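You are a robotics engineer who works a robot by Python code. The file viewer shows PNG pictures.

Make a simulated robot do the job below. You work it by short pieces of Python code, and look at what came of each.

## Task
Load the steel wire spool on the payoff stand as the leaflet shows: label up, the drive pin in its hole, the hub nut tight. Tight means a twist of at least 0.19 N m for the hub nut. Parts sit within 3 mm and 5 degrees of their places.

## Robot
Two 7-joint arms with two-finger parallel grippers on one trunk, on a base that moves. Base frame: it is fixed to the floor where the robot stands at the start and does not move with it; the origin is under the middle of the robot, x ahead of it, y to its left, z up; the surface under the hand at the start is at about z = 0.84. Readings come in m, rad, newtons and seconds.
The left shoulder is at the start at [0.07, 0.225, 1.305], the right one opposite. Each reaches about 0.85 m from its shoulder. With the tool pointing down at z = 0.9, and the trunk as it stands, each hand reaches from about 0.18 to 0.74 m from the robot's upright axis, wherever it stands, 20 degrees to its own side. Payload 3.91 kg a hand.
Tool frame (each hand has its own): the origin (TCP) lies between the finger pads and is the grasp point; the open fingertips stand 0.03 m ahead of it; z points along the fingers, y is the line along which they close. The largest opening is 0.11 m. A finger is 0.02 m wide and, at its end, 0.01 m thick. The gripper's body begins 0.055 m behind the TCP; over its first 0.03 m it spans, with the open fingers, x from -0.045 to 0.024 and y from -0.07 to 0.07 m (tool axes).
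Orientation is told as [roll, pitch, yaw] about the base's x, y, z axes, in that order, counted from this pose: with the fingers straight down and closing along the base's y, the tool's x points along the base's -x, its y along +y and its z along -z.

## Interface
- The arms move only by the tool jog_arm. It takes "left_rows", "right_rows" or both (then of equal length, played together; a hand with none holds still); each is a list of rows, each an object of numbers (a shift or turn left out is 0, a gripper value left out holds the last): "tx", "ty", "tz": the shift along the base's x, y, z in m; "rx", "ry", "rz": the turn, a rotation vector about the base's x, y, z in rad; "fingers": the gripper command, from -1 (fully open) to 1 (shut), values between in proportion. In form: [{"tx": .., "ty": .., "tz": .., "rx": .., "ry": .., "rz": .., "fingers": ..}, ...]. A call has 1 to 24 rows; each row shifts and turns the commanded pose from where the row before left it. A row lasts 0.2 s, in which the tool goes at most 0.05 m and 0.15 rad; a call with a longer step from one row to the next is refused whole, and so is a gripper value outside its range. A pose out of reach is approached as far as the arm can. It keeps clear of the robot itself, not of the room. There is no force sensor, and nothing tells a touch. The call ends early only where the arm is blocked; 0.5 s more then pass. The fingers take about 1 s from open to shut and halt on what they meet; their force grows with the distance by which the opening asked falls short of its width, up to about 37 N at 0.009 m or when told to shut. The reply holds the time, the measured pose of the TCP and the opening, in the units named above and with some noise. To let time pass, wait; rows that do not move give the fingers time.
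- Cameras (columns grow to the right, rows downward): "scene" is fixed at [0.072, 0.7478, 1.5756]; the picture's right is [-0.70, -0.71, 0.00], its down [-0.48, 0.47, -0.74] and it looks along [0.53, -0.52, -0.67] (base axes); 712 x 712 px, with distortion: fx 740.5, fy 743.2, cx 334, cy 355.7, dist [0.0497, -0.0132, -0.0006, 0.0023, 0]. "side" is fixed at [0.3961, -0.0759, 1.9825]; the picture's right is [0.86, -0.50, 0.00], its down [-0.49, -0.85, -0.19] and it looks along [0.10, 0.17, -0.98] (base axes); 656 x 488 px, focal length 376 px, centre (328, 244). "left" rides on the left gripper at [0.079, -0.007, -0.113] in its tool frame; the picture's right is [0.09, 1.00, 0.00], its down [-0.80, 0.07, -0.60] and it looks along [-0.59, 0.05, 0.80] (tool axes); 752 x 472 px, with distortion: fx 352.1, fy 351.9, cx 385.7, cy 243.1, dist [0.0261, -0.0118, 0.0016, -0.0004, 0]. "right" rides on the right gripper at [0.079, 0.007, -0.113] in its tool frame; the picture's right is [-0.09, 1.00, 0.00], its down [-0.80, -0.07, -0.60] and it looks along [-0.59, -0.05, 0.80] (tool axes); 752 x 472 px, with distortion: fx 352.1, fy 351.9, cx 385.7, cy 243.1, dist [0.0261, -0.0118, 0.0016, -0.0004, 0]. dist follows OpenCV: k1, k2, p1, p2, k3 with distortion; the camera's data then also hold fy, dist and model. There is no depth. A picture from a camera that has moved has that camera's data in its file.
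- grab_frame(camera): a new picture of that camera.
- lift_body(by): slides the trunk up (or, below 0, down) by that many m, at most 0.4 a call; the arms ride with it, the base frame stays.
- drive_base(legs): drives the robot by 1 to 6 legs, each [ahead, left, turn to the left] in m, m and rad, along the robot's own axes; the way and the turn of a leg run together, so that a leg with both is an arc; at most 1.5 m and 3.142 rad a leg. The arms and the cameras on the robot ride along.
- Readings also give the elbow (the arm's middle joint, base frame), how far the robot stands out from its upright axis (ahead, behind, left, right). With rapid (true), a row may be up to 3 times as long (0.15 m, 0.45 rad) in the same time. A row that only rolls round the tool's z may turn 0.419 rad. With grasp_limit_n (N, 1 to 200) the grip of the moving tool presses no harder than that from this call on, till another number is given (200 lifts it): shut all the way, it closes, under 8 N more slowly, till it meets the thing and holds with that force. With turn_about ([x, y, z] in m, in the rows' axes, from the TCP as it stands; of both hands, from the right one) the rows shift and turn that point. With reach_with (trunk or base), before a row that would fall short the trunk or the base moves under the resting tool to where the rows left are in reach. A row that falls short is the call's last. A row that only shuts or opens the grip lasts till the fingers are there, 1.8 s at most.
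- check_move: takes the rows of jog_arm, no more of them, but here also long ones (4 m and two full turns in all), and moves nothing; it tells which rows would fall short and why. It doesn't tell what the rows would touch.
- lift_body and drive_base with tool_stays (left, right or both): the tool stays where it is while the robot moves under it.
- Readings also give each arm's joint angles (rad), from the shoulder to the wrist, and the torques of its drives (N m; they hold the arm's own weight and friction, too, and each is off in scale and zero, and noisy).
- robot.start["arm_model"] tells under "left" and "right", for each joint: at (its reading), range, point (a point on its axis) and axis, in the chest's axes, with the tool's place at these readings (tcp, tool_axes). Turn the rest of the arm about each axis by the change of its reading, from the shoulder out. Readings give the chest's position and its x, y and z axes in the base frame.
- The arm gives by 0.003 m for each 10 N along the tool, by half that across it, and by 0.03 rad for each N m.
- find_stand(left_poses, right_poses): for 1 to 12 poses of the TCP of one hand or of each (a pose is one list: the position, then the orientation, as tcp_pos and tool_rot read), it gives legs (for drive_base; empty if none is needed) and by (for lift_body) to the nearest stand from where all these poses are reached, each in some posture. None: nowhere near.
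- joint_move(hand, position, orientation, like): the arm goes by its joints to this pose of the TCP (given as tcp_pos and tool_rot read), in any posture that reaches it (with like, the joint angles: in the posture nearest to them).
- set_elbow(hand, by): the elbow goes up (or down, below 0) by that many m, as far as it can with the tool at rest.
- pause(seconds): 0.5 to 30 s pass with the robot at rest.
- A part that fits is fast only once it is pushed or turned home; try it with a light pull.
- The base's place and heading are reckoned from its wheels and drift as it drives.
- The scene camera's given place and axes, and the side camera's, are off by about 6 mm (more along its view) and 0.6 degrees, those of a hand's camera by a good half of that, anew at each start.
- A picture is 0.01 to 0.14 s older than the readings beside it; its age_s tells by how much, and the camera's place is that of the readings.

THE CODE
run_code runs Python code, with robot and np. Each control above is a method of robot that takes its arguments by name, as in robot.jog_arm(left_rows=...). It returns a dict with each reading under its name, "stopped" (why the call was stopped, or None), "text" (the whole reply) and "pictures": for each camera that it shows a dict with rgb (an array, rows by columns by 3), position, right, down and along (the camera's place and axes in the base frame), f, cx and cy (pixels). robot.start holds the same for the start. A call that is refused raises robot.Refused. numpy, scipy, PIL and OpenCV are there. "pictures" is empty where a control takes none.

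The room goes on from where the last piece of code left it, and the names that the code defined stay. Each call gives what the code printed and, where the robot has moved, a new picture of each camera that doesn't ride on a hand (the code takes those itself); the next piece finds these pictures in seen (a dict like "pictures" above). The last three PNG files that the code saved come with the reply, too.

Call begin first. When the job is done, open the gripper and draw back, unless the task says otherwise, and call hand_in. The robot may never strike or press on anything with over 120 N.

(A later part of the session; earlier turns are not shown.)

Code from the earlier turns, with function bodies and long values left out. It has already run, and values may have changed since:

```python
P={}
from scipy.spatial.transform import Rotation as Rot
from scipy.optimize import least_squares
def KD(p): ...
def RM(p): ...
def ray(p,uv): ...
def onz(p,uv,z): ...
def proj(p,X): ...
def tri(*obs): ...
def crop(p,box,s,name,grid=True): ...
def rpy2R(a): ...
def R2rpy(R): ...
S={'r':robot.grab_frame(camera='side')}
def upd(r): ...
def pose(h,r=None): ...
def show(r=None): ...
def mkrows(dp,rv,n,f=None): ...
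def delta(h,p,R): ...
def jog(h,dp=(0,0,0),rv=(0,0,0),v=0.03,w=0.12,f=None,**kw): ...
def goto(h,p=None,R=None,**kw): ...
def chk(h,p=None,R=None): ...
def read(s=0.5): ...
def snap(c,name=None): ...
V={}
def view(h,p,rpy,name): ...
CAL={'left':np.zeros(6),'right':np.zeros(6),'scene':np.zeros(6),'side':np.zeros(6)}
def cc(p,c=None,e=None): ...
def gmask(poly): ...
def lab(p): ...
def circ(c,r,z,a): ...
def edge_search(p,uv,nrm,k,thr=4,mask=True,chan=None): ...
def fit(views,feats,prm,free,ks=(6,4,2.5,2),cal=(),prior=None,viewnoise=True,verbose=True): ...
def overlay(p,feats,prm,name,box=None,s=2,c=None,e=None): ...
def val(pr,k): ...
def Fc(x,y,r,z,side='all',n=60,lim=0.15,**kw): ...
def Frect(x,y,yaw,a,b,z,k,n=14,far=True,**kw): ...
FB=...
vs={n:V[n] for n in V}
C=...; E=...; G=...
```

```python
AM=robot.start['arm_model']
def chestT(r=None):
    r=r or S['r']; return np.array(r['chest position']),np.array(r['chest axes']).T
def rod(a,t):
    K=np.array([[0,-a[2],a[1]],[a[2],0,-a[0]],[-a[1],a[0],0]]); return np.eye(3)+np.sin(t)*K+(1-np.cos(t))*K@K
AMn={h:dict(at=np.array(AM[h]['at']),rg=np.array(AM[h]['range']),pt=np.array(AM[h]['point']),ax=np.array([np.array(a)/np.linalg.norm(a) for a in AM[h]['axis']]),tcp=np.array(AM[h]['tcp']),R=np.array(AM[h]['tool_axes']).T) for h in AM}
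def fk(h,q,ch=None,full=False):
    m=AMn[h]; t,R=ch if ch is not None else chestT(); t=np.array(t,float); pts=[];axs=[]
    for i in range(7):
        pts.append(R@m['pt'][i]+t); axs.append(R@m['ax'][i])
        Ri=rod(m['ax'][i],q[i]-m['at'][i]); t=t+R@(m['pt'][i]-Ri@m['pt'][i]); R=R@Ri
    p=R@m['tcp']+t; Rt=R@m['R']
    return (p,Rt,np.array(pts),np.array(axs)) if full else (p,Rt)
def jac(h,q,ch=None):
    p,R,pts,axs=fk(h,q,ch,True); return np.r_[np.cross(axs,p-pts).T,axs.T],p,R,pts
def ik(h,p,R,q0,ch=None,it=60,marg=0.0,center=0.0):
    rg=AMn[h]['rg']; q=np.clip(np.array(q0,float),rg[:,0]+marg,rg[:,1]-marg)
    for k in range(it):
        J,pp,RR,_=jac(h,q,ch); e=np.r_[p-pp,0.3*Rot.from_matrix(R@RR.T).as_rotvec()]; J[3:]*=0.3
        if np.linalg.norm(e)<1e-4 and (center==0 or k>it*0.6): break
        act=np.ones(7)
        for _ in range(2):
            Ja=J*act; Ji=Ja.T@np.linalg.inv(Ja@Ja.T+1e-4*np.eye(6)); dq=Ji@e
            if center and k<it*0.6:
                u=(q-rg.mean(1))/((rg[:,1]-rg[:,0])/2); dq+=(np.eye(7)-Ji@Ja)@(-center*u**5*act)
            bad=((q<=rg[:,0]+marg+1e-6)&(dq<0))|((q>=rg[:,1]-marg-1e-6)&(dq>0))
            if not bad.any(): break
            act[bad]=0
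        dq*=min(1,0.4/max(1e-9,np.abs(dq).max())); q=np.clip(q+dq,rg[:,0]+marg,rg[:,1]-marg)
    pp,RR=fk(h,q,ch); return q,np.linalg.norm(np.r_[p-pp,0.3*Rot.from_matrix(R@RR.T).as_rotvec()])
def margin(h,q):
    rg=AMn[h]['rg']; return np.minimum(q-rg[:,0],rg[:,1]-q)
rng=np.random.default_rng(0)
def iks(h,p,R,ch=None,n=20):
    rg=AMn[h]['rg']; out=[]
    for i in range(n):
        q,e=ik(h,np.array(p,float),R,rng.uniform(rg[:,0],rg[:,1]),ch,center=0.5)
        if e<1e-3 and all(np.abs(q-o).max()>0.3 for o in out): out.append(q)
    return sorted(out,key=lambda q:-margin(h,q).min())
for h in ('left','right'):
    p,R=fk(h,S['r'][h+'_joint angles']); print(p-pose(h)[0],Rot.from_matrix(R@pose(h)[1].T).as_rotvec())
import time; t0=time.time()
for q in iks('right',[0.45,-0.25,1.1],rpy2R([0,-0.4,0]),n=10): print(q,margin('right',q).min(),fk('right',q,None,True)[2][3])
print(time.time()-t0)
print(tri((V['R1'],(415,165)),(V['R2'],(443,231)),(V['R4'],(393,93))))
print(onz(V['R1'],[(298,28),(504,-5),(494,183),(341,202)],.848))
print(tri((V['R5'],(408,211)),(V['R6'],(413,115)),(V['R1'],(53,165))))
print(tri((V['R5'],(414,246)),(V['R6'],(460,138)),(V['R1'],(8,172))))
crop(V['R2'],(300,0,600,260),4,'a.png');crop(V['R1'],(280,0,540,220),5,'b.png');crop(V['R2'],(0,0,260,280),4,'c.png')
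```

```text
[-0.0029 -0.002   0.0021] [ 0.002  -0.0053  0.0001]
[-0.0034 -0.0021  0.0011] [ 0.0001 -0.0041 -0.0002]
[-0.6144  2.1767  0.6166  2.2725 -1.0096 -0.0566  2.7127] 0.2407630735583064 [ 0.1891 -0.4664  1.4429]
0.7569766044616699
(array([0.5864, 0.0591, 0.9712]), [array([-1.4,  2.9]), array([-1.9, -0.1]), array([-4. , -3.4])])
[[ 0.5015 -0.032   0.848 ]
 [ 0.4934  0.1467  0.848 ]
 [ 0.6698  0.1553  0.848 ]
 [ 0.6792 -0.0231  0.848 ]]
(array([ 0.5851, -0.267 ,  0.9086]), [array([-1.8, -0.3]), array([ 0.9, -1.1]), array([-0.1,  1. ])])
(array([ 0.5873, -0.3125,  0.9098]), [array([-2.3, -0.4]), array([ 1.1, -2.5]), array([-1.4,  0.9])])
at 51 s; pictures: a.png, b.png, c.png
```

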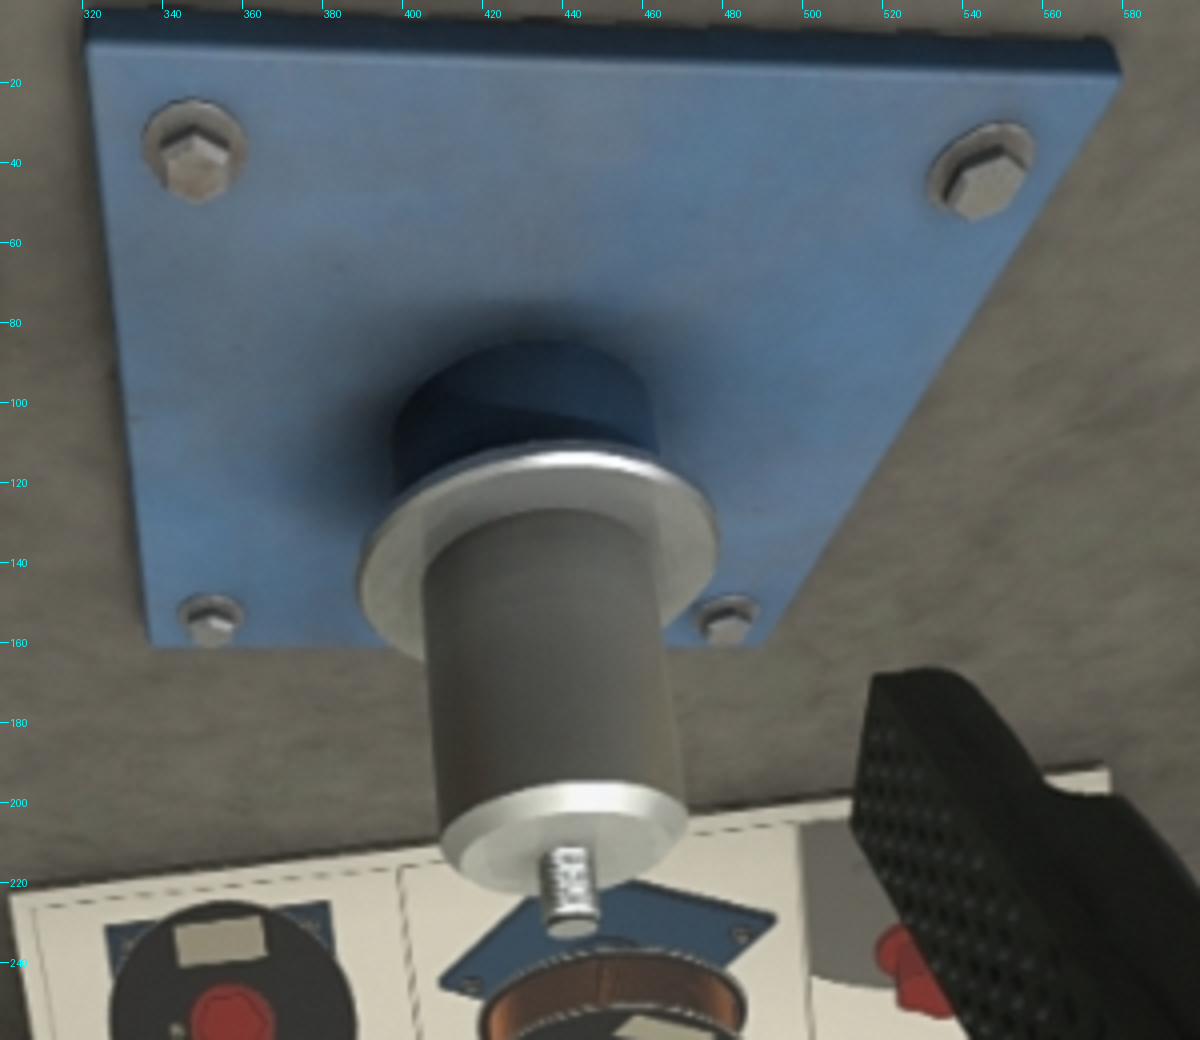

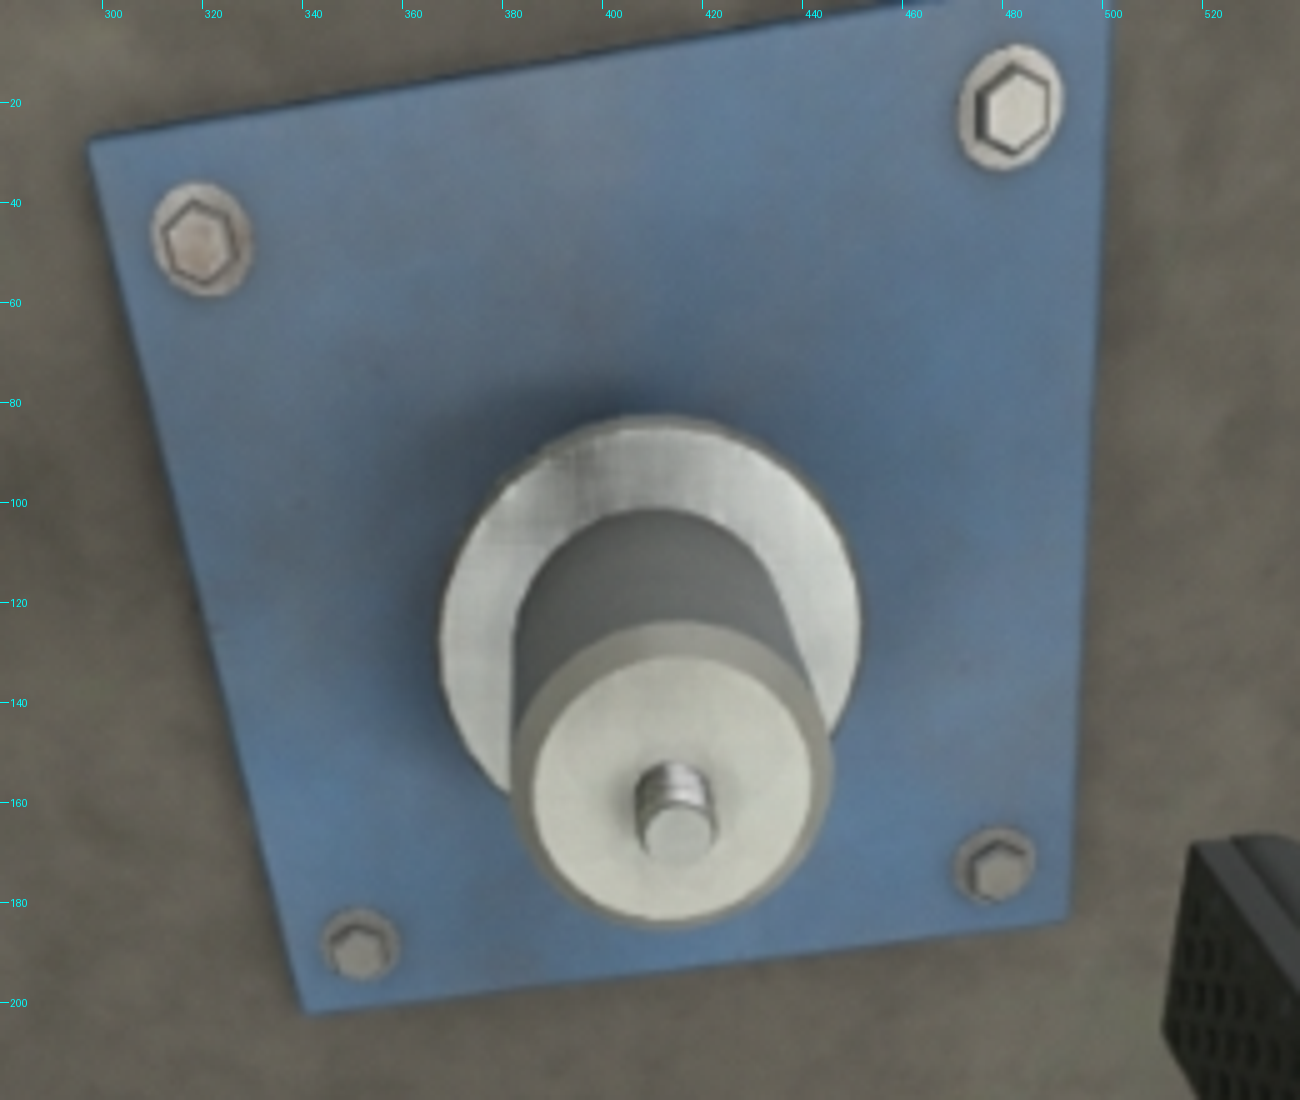

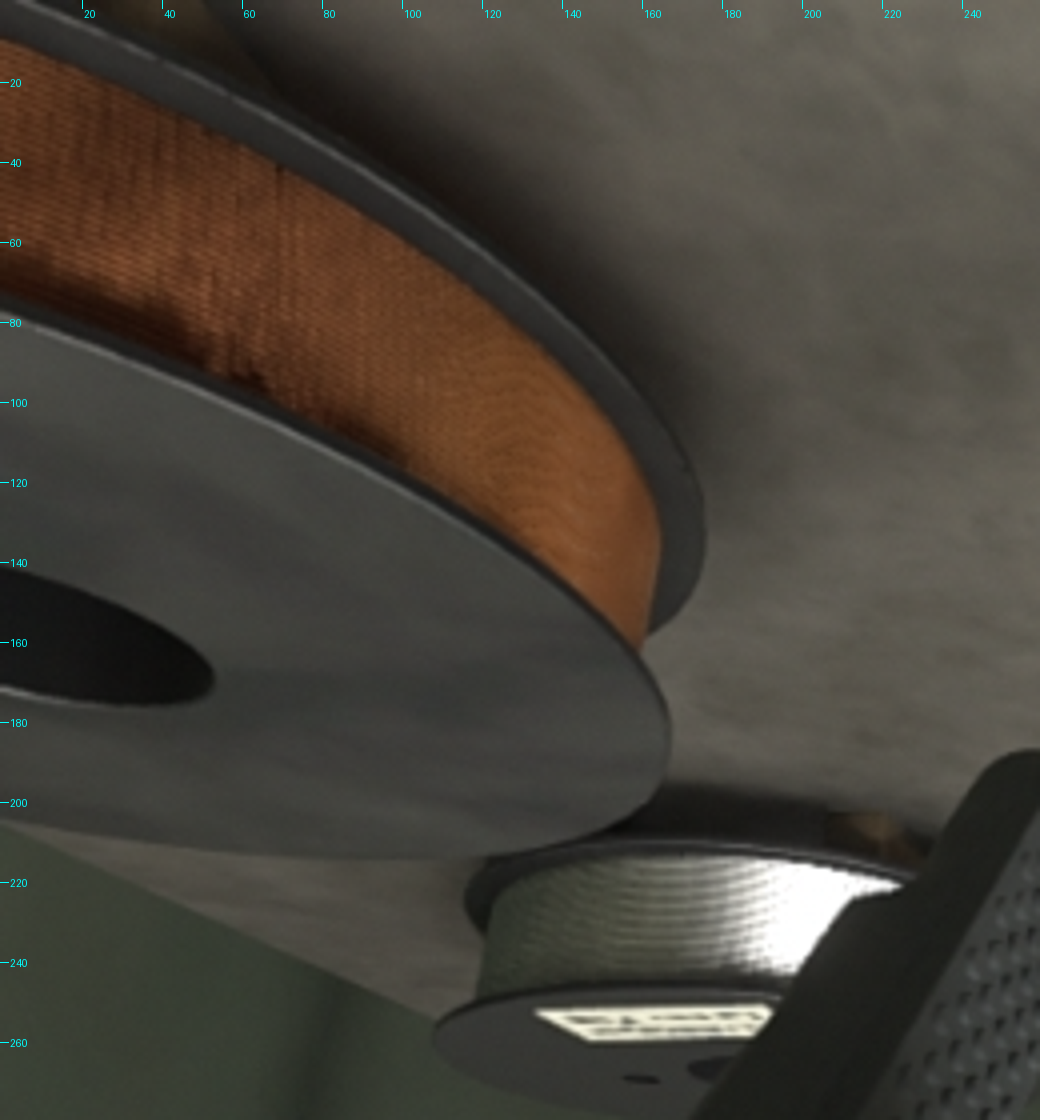

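```python
view('left',[0.52,0.20,1.10],[0,0,-1.1],'L11')
view('left',[0.56,0.11,1.08],[0,0,-1.6],'L12')
view('left',[0.56,0.10,1.09],[0,0,-2.6],'L13')
view('left',[0.53,0.10,1.09],[0,0,-0.4],'L14')
view('left',[0.46,0.17,1.00],[0,-0.6,-0.7],'L15')
show()
```

```text
L11 [0.5185 0.1971 1.1016] [ 0.003 -0.003 -1.1  ] [-0.984, 2.555, 0.939, 1.677, -1.237, 0.442, 1.482]
L12 left hand would fall short: row 2, 3, 4, 5, 6, 7, 8 (row 2: joint 1, 2 at its end (1 is at the shoulder); short by 0.007 m and 0.035 rad; another posture of the arm reaches the last pose; with reach_with the robot looks for a place from which the rows are in reach)
L13 left hand would fall short: row 2, 3, 4, 5, 6, 7, 8 (row 2: joint 1, 2 at its end (1 is at the shoulder); short by 0.008 m and 0.087 rad; another posture of the arm reaches the last pose; with reach_with the robot looks for a place from which the rows are in reach)
L14 left hand would fall short: row 3, 4, 5, 6, 7, 8 (row 3: joint 1, 2 at its end (1 is at the shoulder); short by 0.013 m and 0.087 rad; another posture of the arm reaches the last pose; with reach_with the robot looks for a place from which the rows are in reach)
L15 [0.4589 0.1718 0.9973] [ 0.008 -0.597 -0.702] [-1.019, 2.122, 0.571, 2.206, -0.41, -0.241, 1.805]
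left [0.4589 0.1718 0.9973] [ 0.008 -0.597 -0.702] w 0.1099 q [-1.019, 2.122, 0.571, 2.206, -0.41, -0.241, 1.805] tau [12.21, 3.41, 6.95, 0.38, 1.26, -0.1, -0.09] elb [0.2196, 0.475, 1.3752]
right [ 0.5841 -0.2412  1.0996] [-0.002 -0.004 -2.598] w 0.1101 q [2.046, 0.511, -2.21, 1.309, -1.299, 0.496, -1.384] tau [17.45, -1.71, 5.4, -3.27, 0.12, 0.01, 0.08] elb [0.3163, -0.3594, 1.4187]
t 57.4 stopped None base [0.0022, 0.0007, -0.001] chest [0.0057, 0.0004, 1.3025]
at 57 s; pictures: scene, side, L11.png, L15.png
```

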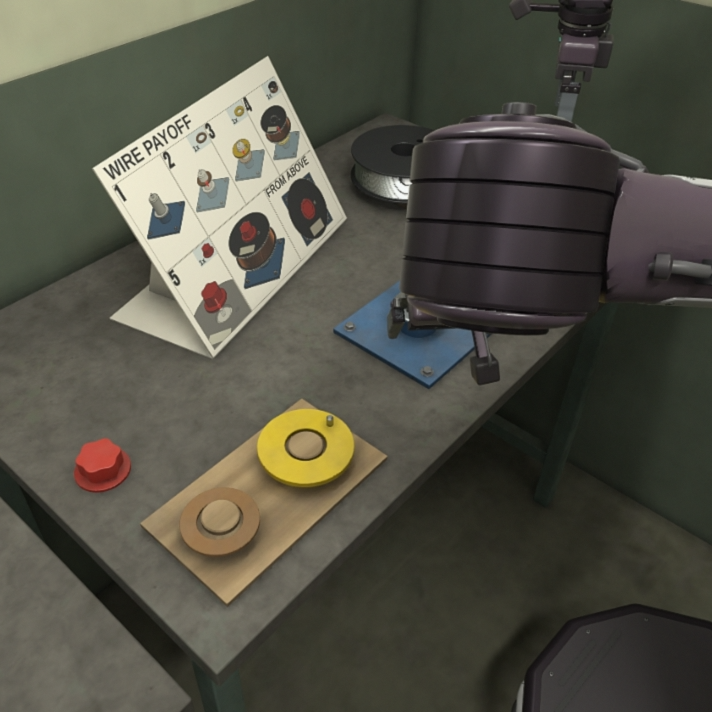

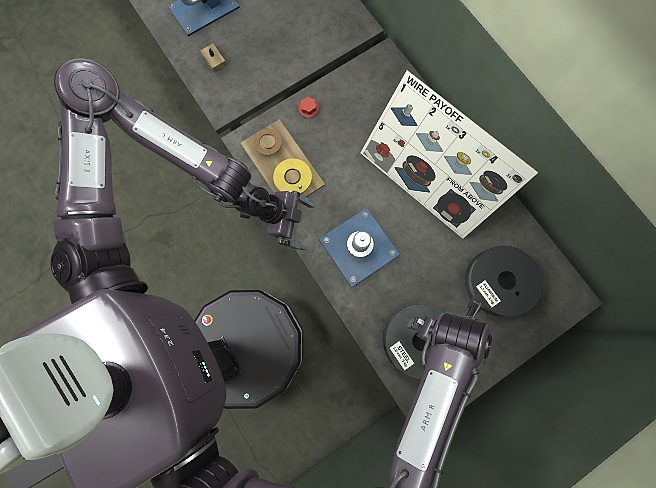

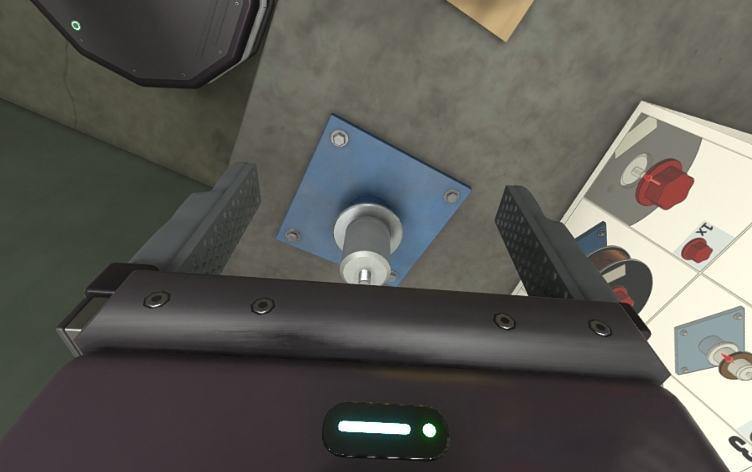

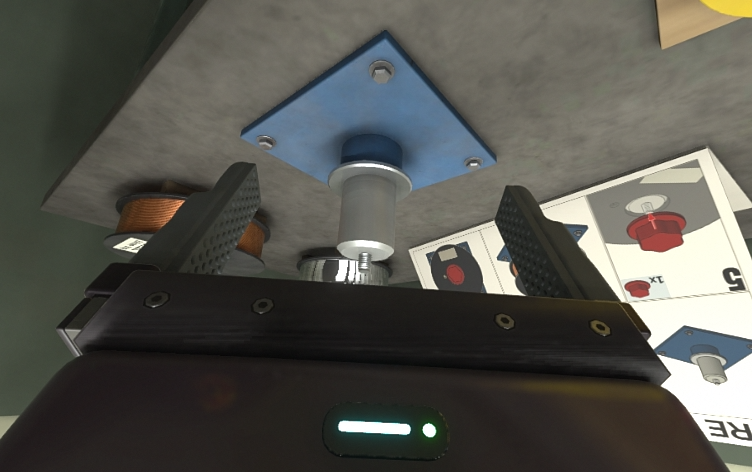

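```python
for c in P: P[c]['cam']=c
sc=dict(V_=0)
G.update(sx=.586,sy=.0615,sth=.05,sa=.09,sz=.848,fr=.04,fz=.886,ar=.025,az=.950,px=.585,py=-.267,pr=.1,pz=.912,pi=.0262,hx=.5873,hy=-.3125,hr=.0055,pb=.86)
# silhouette lines of a vertical cylinder
def Fsil(x,y,r,z0,z1,sgn,n=8,**kw):
    st={}
    def t(pr,cp):
        d=cp[:2]-np.array([val(pr,x),val(pr,y)]); a=np.arctan2(d[1],d[0])+sgn*np.arccos(val(pr,r)/np.linalg.norm(d))
        return np.round(a%(2*np.pi),3)*1000*10+np.linspace(.1,.9,n)
    def X(pr,t):
        a=np.floor(t/10+1e-6)/1000; f=t-np.floor(t/10+1e-6)*10
        return np.c_[val(pr,x)+val(pr,r)*np.cos(a),val(pr,y)+val(pr,r)*np.sin(a),val(pr,z0)+f*(val(pr,z1)-val(pr,z0))]
    return dict(t=t,X=X,**kw)
stv=['R1','R2','R3','R4','L11','L15','SC','R0']
FS=[Frect('sx','sy','sth','sa','sa','sz',k,only=stv) for k in range(4)]+[Fc('sx','sy','ar','az','near',n=40,only=stv),Fc('sx','sy','ar','fz','near',n=40,only=stv)]
spv=['R5','R6','R1','R2','SC','SD']
FP=[Fc('px','py','pr','pz','far',only=spv,thr=3),Fc('px','py','pi','pz','all',n=40,only=spv,thr=3),Fc('hx','hy','hr','pz','all',n=12,only=['R5','R6'],thr=3)]
print(tri((cc(V['L11']),(367,218)),(cc(V['L15']),(370,175))))
overlay(V['R2'],FS+FP,G,'a.png',(0,0,600,280),2.5);overlay(V['L15'],FS,G,'b.png',(200,0,560,290),3);overlay(V['R5'],FP,G,'c.png',(280,60,560,300),4)
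```

```text
(array([0.5741, 0.0712, 0.8848]), [array([-2. ,  1.5]), array([ 2.9, -1. ])])
at 57 s; pictures: a.png, b.png, c.png
```

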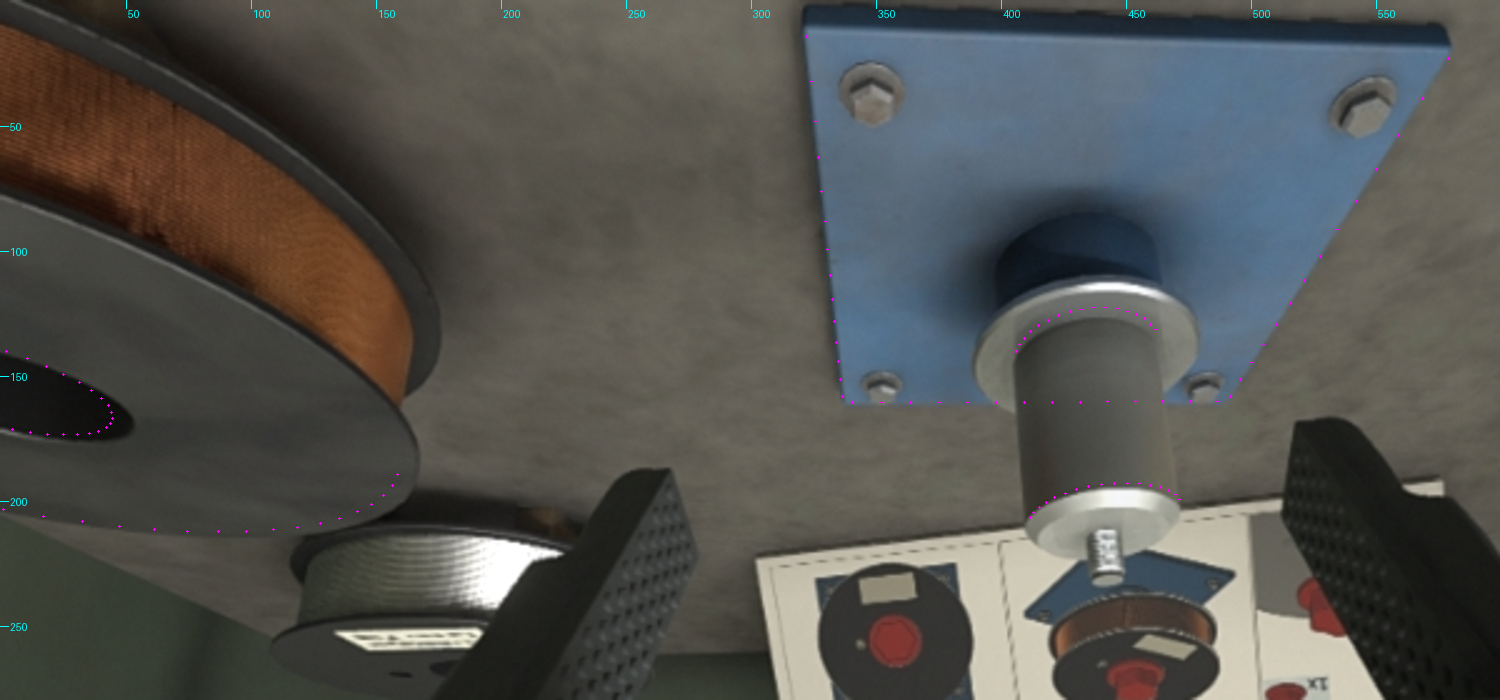

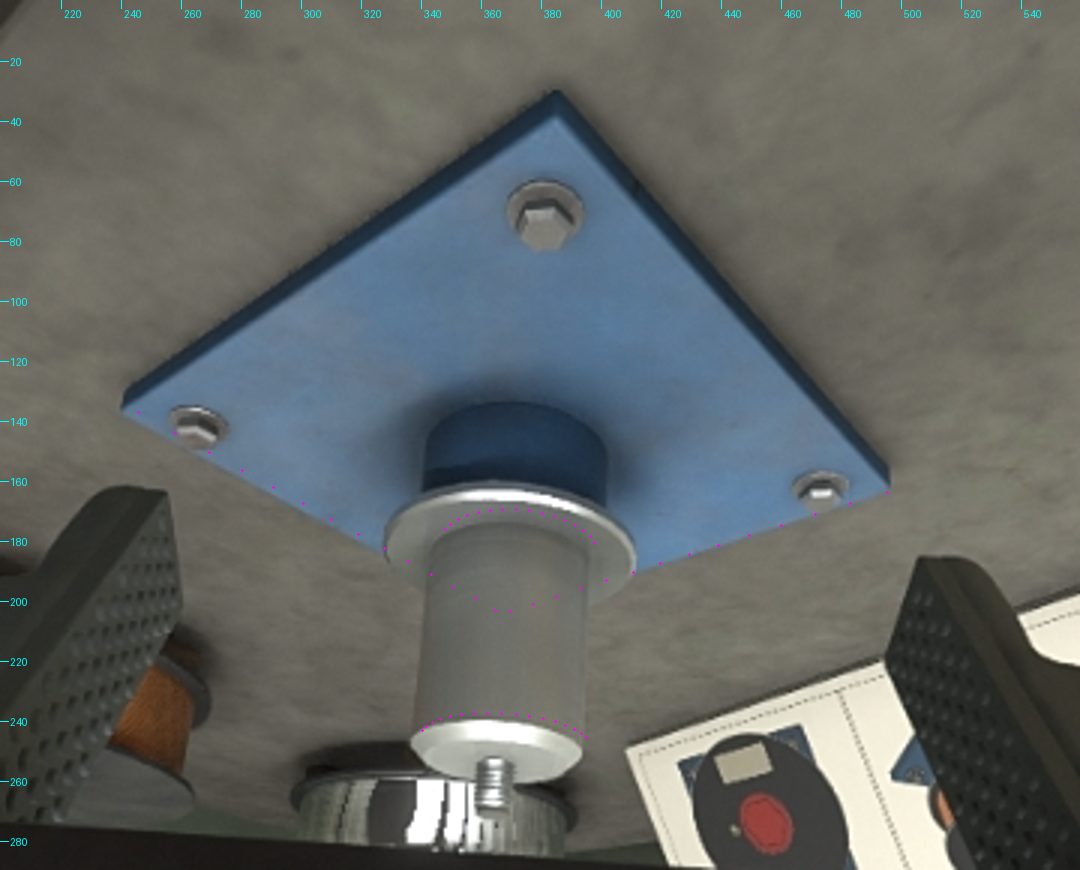

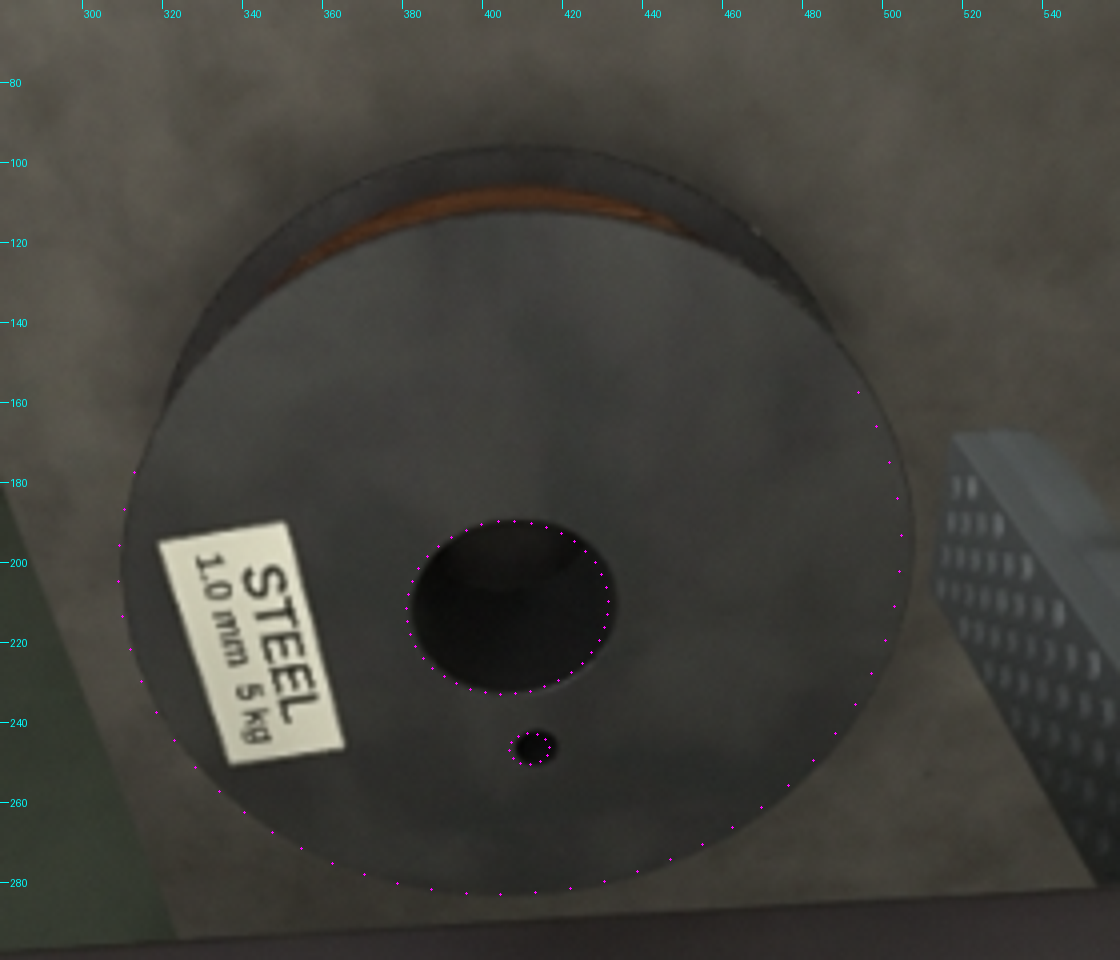

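```python
G.update(fz=.891,az=.953,pz=.915,px=.586,py=-.265)
FS=[Frect('sx','sy','sth','sa','sa','sz',k,only=stv,far=False) for k in range(4)]+[Fc('sx','sy','ar','az','near',n=40,only=stv),Fc('sx','sy','ar','fz','near',n=40,only=stv)]
lv=['L%d'%i for i in range(1,11)]+['R0','R1','SC','SD']
FB=[Fc('yx','yy','yr','yz','all',only=lv),Fc('wx','wy','wr','wz','far',only=lv)]+[Frect('bx','by','bth','ba','bb','bz',k,only=lv) for k in range(4)]
V['R0']=P['right']
vs={n:V[n] for n in V}
free=['yx','yy','yr','yz','wx','wy','wr','wz','bx','by','bth','ba','bb','bz','sx','sy','sth','sa','sz','ar','az','fz','px','py','pr','pz','pi','hx','hy','hr']
t0=time.time()
G2,C,E,obs=fit(vs,FB+FS+FP,G,free,ks=(6,3,2),cal=['left','right']); print(time.time()-t0)
for n in E: print(n,E[n]*1000)
overlay(V['R2'],FS+FP,G2,'a.png',(0,0,600,280),2.5,C['right'],E['R2']);overlay(V['L15'],FS,G2,'b.png',(200,0,560,290),3,C['left'],E['L15']);overlay(V['R6'],FP,G2,'c.png',(280,0,560,240),4,C['right'],E['R6'])
```

```text
yx=0.5184(0.2) yy=0.3499(0.2) yr=0.0597(0.1) yz=0.8710(0.5) wx=0.5075(0.2) wy=0.4929(0.2) wr=0.0444(0.1) wz=0.8687(0.6) bx=0.5146(0.2) by=0.4149(0.2) bth=0.0578(1.6) ba=0.0748(0.1) bb=0.1349(0.2) bz=0.8468(0.6) sx=0.5853(0.2) sy=0.0580(0.2) sth=0.0575(1.3) sa=0.0894(0.1) sz=0.8485(0.5) ar=0.0252(0.2) az=0.9517(0.5) fz=0.8894(0.5) px=0.5838(0.3) py=-0.2635(0.4) pr=0.1000(0.2) pz=0.9167(0.6) pi=0.0262(0.1) hx=0.5864(0.4) hy=-0.3083(0.5) hr=0.0059(0.2)
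left [ 0.0018  0.0018 -0.001   0.0004 -0.001   0.0028]
right [-0.0023  0.0006 -0.002  -0.0003 -0.      0.0054]
med abs px 0.15117358491303207 n 2034
128.86748361587524
L1 [-0.0518  0.3777  0.5253  0.8949 -0.0992  0.3774]
L2 [ 0.2742  0.1402 -0.6999 -0.0326 -0.3011 -0.2435]
L3 [-0.4839  0.3999  0.0171  0.6589  0.7742  0.3933]
L4 [ 0.1803  0.1797 -0.148   0.3183 -0.3354 -0.0665]
L5 [-0.0696 -0.0424  0.0225 -0.0731  0.1379  0.1733]
L6 [ 0.1435 -0.1475  0.1479 -0.1049 -0.0063 -0.4519]
L7 [ 0.0652 -0.5504 -0.1878 -1.015  -0.1374 -0.0637]
L8 [-0.1086 -0.7653  0.1739 -1.1742  0.1989 -0.065 ]
L9 [ 0.129   0.4232  0.0292  0.6207 -0.2248 -0.0056]
L10 [ 0.1655 -0.1251  0.0255 -0.2064 -0.3856 -0.1493]
R1 [ 0.1722 -0.0194  0.2895  0.0486 -0.4104  0.041 ]
R2 [ 0.0661 -0.3903  0.0725 -0.6598  0.0737  0.1651]
R3 [ 0.1711  0.1847 -0.0288  0.4475 -0.333  -0.1654]
R4 [-0.2468  0.0361 -0.1148 -0.0473  0.4695  0.2627]
R5 [-0.3248 -0.1467  0.1362 -0.3115  0.6767  0.0698]
R6 [ 0.1493  0.0437 -0.2446 -0.0388 -0.308  -0.1001]
L11 [ 0.0527  0.0729 -0.009   0.1912 -0.0841  0.0775]
L15 [-0.2922  0.0415  0.1018 -0.0764  0.4598  0.0332]
R0 [ 0.0071  0.2934 -0.1128  0.5603 -0.1685 -0.2548]
at 57 s; pictures: a.png, b.png, c.png
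```

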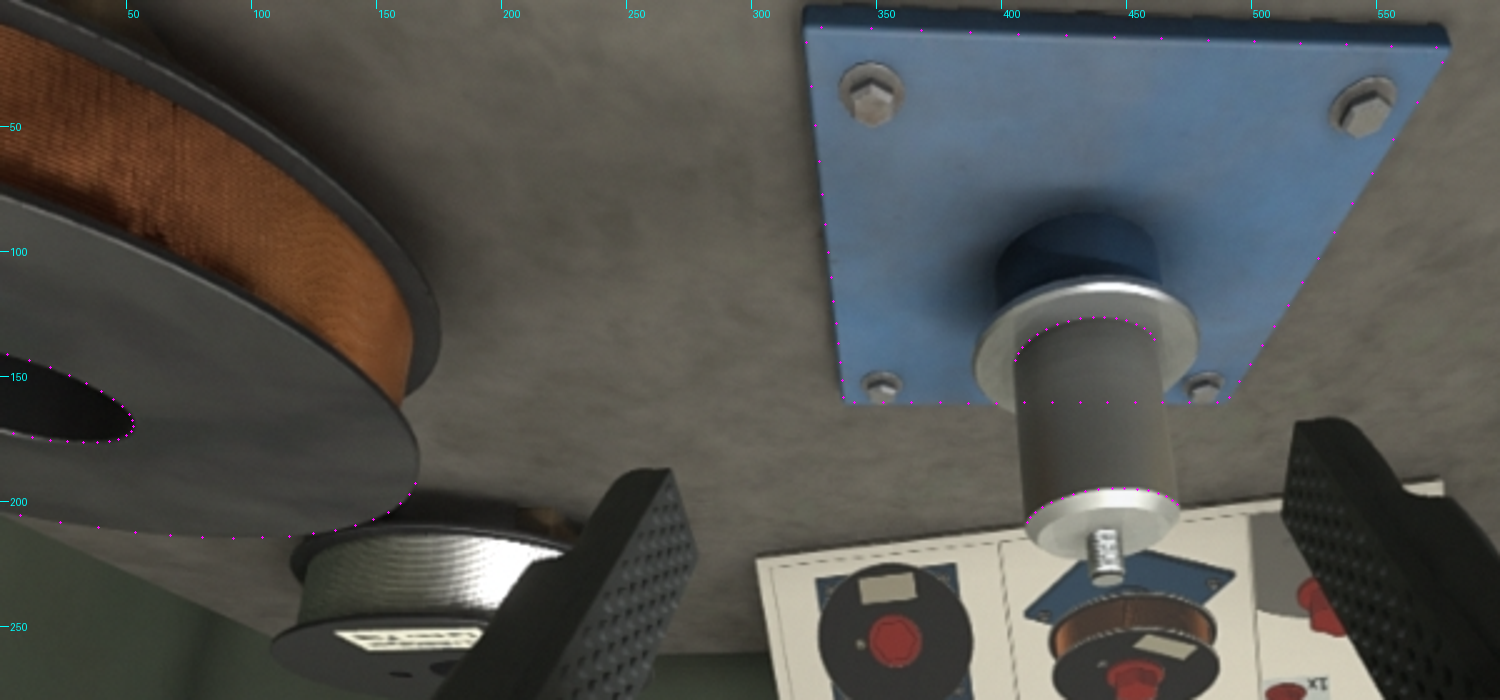

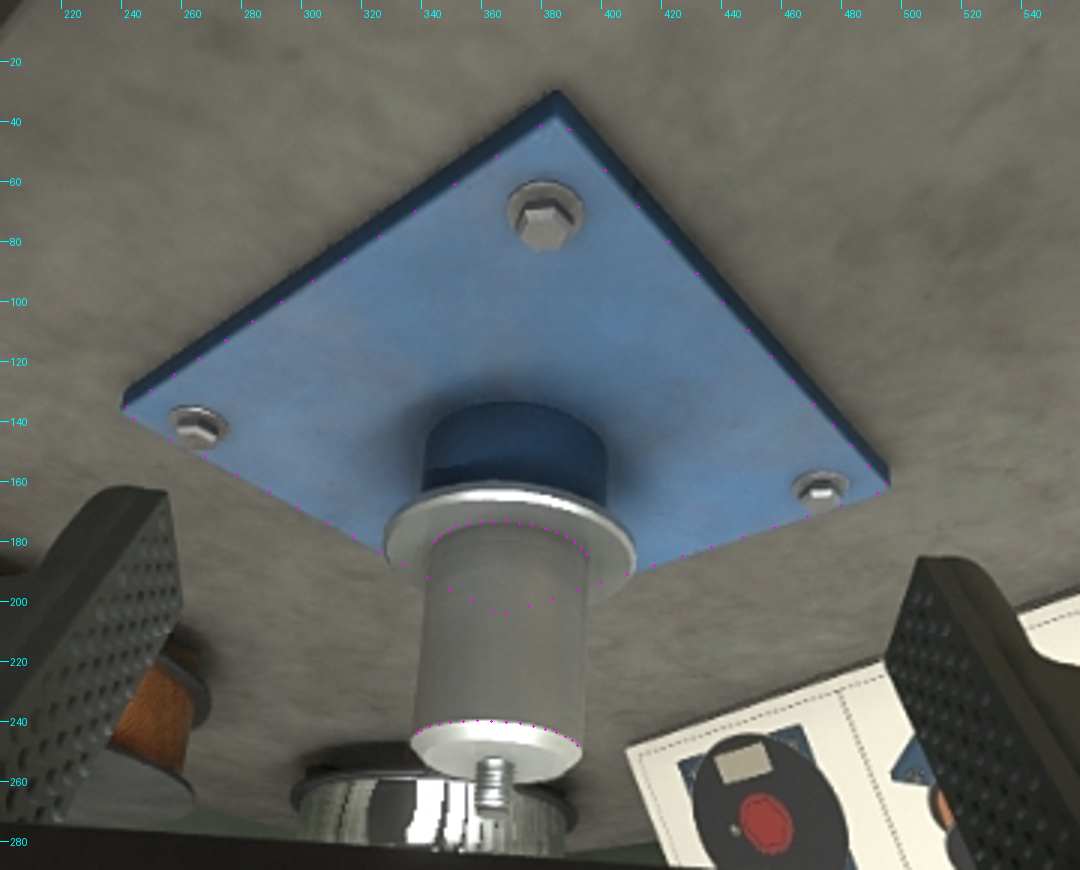

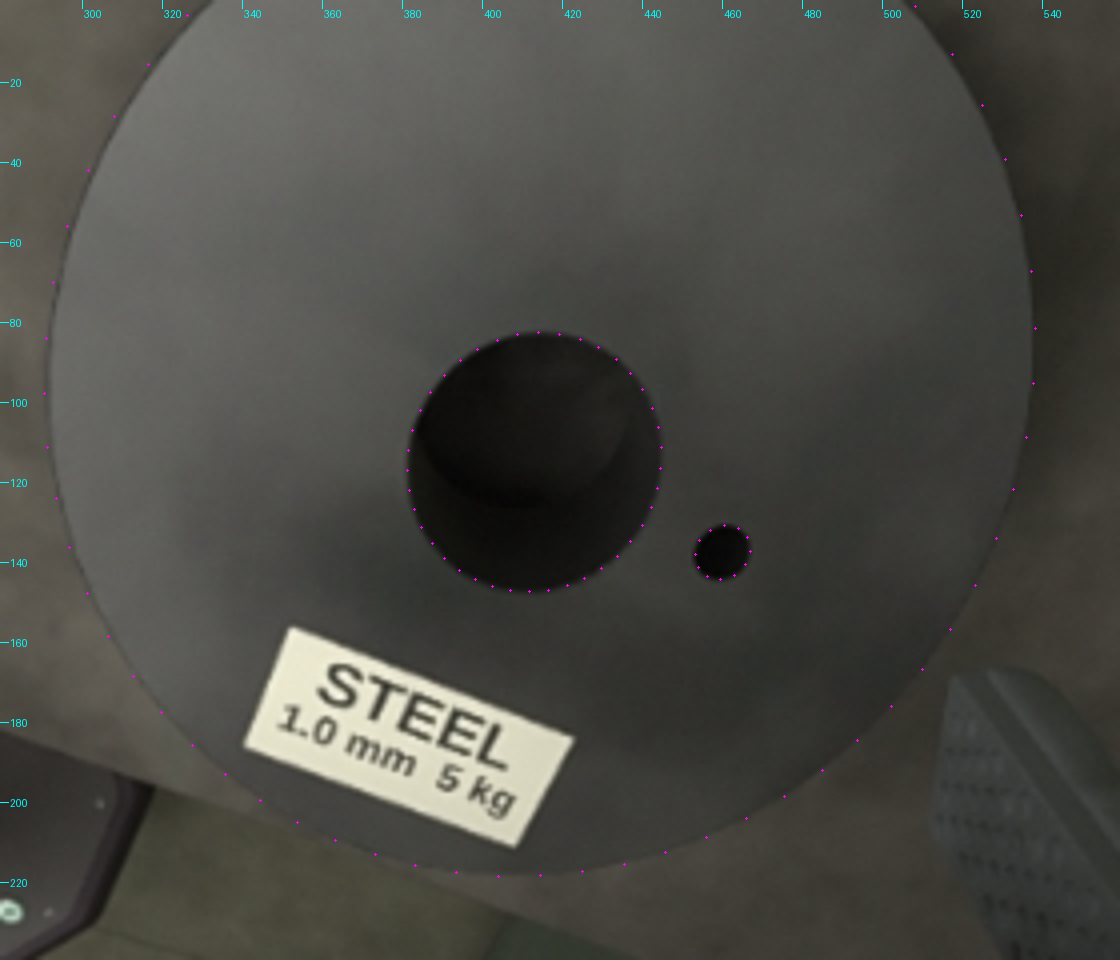

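```python
G=G2; CAL['left']=C['left'].copy(); CAL['right']=C['right'].copy(); EE=E
# faster projection
def proj(p,X):
    Xc=(np.asarray(X,float).reshape(-1,3)-p['position'])@np.array([p['right'],p['down'],p['along']]).T
    x=Xc[:,0]/Xc[:,2];y=Xc[:,1]/Xc[:,2]
    if 'dist' in p:
        k1,k2,p1,p2,k3=p['dist']; r2=x*x+y*y; f=1+k1*r2+k2*r2*r2
        x,y=x*f+2*p1*x*y+p2*(r2+2*x*x),y*f+p1*(r2+2*y*y)+2*p2*x*y
    uv=np.c_[p['f']*x+p['cx'],p.get('fy',p['f'])*y+p['cy']]
    return uv if np.ndim(X)>1 else uv[0]
# coarse from points
Xs=np.array([[G['yx'],G['yy'],G['yz']],[G['px'],G['py'],G['pz']],[G['sx'],G['sy'],.972]])
def rc(x,y,th,a,b,z,i,j): return [G[x]+i*G[a]*np.cos(G[th])-j*G[b]*np.sin(G[th]),G[y]+i*G[a]*np.sin(G[th])+j*G[b]*np.cos(G[th]),G[z]]
pts=np.array([rc('bx','by','bth','ba','bb','bz',-1,1),rc('bx','by','bth','ba','bb','bz',1,1),rc('bx','by','bth','ba','bb','bz',1,-1),rc('bx','by','bth','ba','bb','bz',-1,-1),rc('sx','sy','sth','sa','sa','sz',-1,1),rc('sx','sy','sth','sa','sa','sz',-1,-1),Xs[0],Xs[1]])
uvs=np.array([(226.3,602.3),(139.5,522.3),(301,397.6),(386.5,455),(428.3,384.5),(499,324),(305,443.7),(547.3,205.8)])
s=least_squares(lambda c:np.r_[(proj(cc(P['scene'],c),pts)-uvs).ravel(),c/np.array([.006,.006,.01,.01,.01,.01])*.5],np.zeros(6)); print(s.x,s.fun[:16]); CAL['scene']=s.x
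SCp=dict(seen['scene']);SCp['cam']='scene';SDp=dict(seen['side']);SDp['cam']='side'
t0=time.time()
_,C,_,_=fit({'SC':P['scene'],'SD':P['side']},FB+[{**f,'only':['SC','SD']} for f in FS[:4]]+FP,G,[],ks=(3,2,1.5),cal=['scene','side'],viewnoise=False); print(time.time()-t0)
CAL['scene']=C['scene'].copy();CAL['side']=C['side'].copy()
sc=cc(P['scene']);sd=cc(P['side'])
for nm,a,b in (('lf BL',(215,357),(360,152)),('lf BR',(347,217),(462,237)),('lf TL',(93,168),(406,70)),('lf TR',(268,56),(538,172)),('tab FR',(678,228),(421,438)),('tab FL',(217,674),(217,134)),('tab BR',(393,113),(602,306)),('al',(404,149),(506.5,279.5)),('nut',(99,455),(308,104)),('pin',(329,418),(303,182))):
    print(nm,tri((sc,a),(sd,b)))
print('floor/wall',onz(sd,[(330,470),(390,428)],0),onz(sc,[(500,410),(600,490),(711,562)],0))
print(onz(cc(V['L11']),[(0,98),(210,187)],0),onz(cc(V['R5']),[(0,228),(240,185)],0))
overlay(P['scene'],FB+FS+FP,G,'a.png',(130,160,630,620),2.5);overlay(P['side'],FB+FS+FP,G,'b.png',(230,100,480,400),4)
```

```text
[ 0.0005  0.0033 -0.0029  0.0077 -0.0068  0.0025] [-0.0119  0.1522  0.1606 -0.1894 -0.0831  0.1402 -0.2623  0.4063  0.0625  0.2037  0.3819 -1.1303 -0.0752 -0.1519 -0.1547  0.563 ]

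scene [-0.0017  0.0048  0.0004  0.0062 -0.0085  0.0026]
side [-0.0024 -0.0017  0.0013  0.0073 -0.0039 -0.006 ]
med abs px 0.14712828362835428 n 452
0.7437605857849121
lf BL (array([0.7479, 0.3175, 0.8454]), [array([-1.7, -0.8]), array([-0.4,  0.8])])
lf BR (array([ 0.8719, -0.0809,  0.8487]), [array([-1.1, -0.5]), array([-0.4,  0.6])])
lf TL (array([0.8918, 0.3635, 1.1036]), [array([-0.4, -0.2]), array([-0.1,  0.2])])
lf TR (array([ 1.0191, -0.0391,  1.1035]), [array([-1. , -0.6]), array([-0.4,  0.7])])
tab FR (array([ 0.4499, -0.5047,  0.8268]), [array([-1. , -0.2]), array([-0.3,  0.5])])
tab FL (array([0.3797, 0.6012, 0.8553]), [array([-2.8, -1.2]), array([-0.4,  0.8])])
tab BR (array([ 1.1147, -0.4708,  0.8395]), [array([-2.2, -1.1]), array([-1.1,  1.6])])
al (array([ 0.8846, -0.2457,  0.9156]), [array([-0.1, -0.1]), array([-0. ,  0.1])])
nut (array([0.6848, 0.5393, 0.8668]), [array([-0.3, -0.1]), array([-0. ,  0.1])])
pin (array([0.5298, 0.3077, 0.8813]), [array([-5.6, -2.5]), array([-1.3,  2.2])])
floor/wall [[ 0.0365 -0.709   0.    ]
 [ 0.3859 -0.6971  0.    ]] [[ 0.7736 -0.64    0.    ]
 [ 0.4241 -0.592   0.    ]
 [ 0.132  -0.5918  0.    ]]
[[-0.416  -0.666   0.    ]
 [ 0.2499 -0.6301  0.    ]] [[-1.1097 -0.7142  0.    ]
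 [-0.0511 -0.6345  0.    ]]
at 57 s; pictures: a.png, b.png
```

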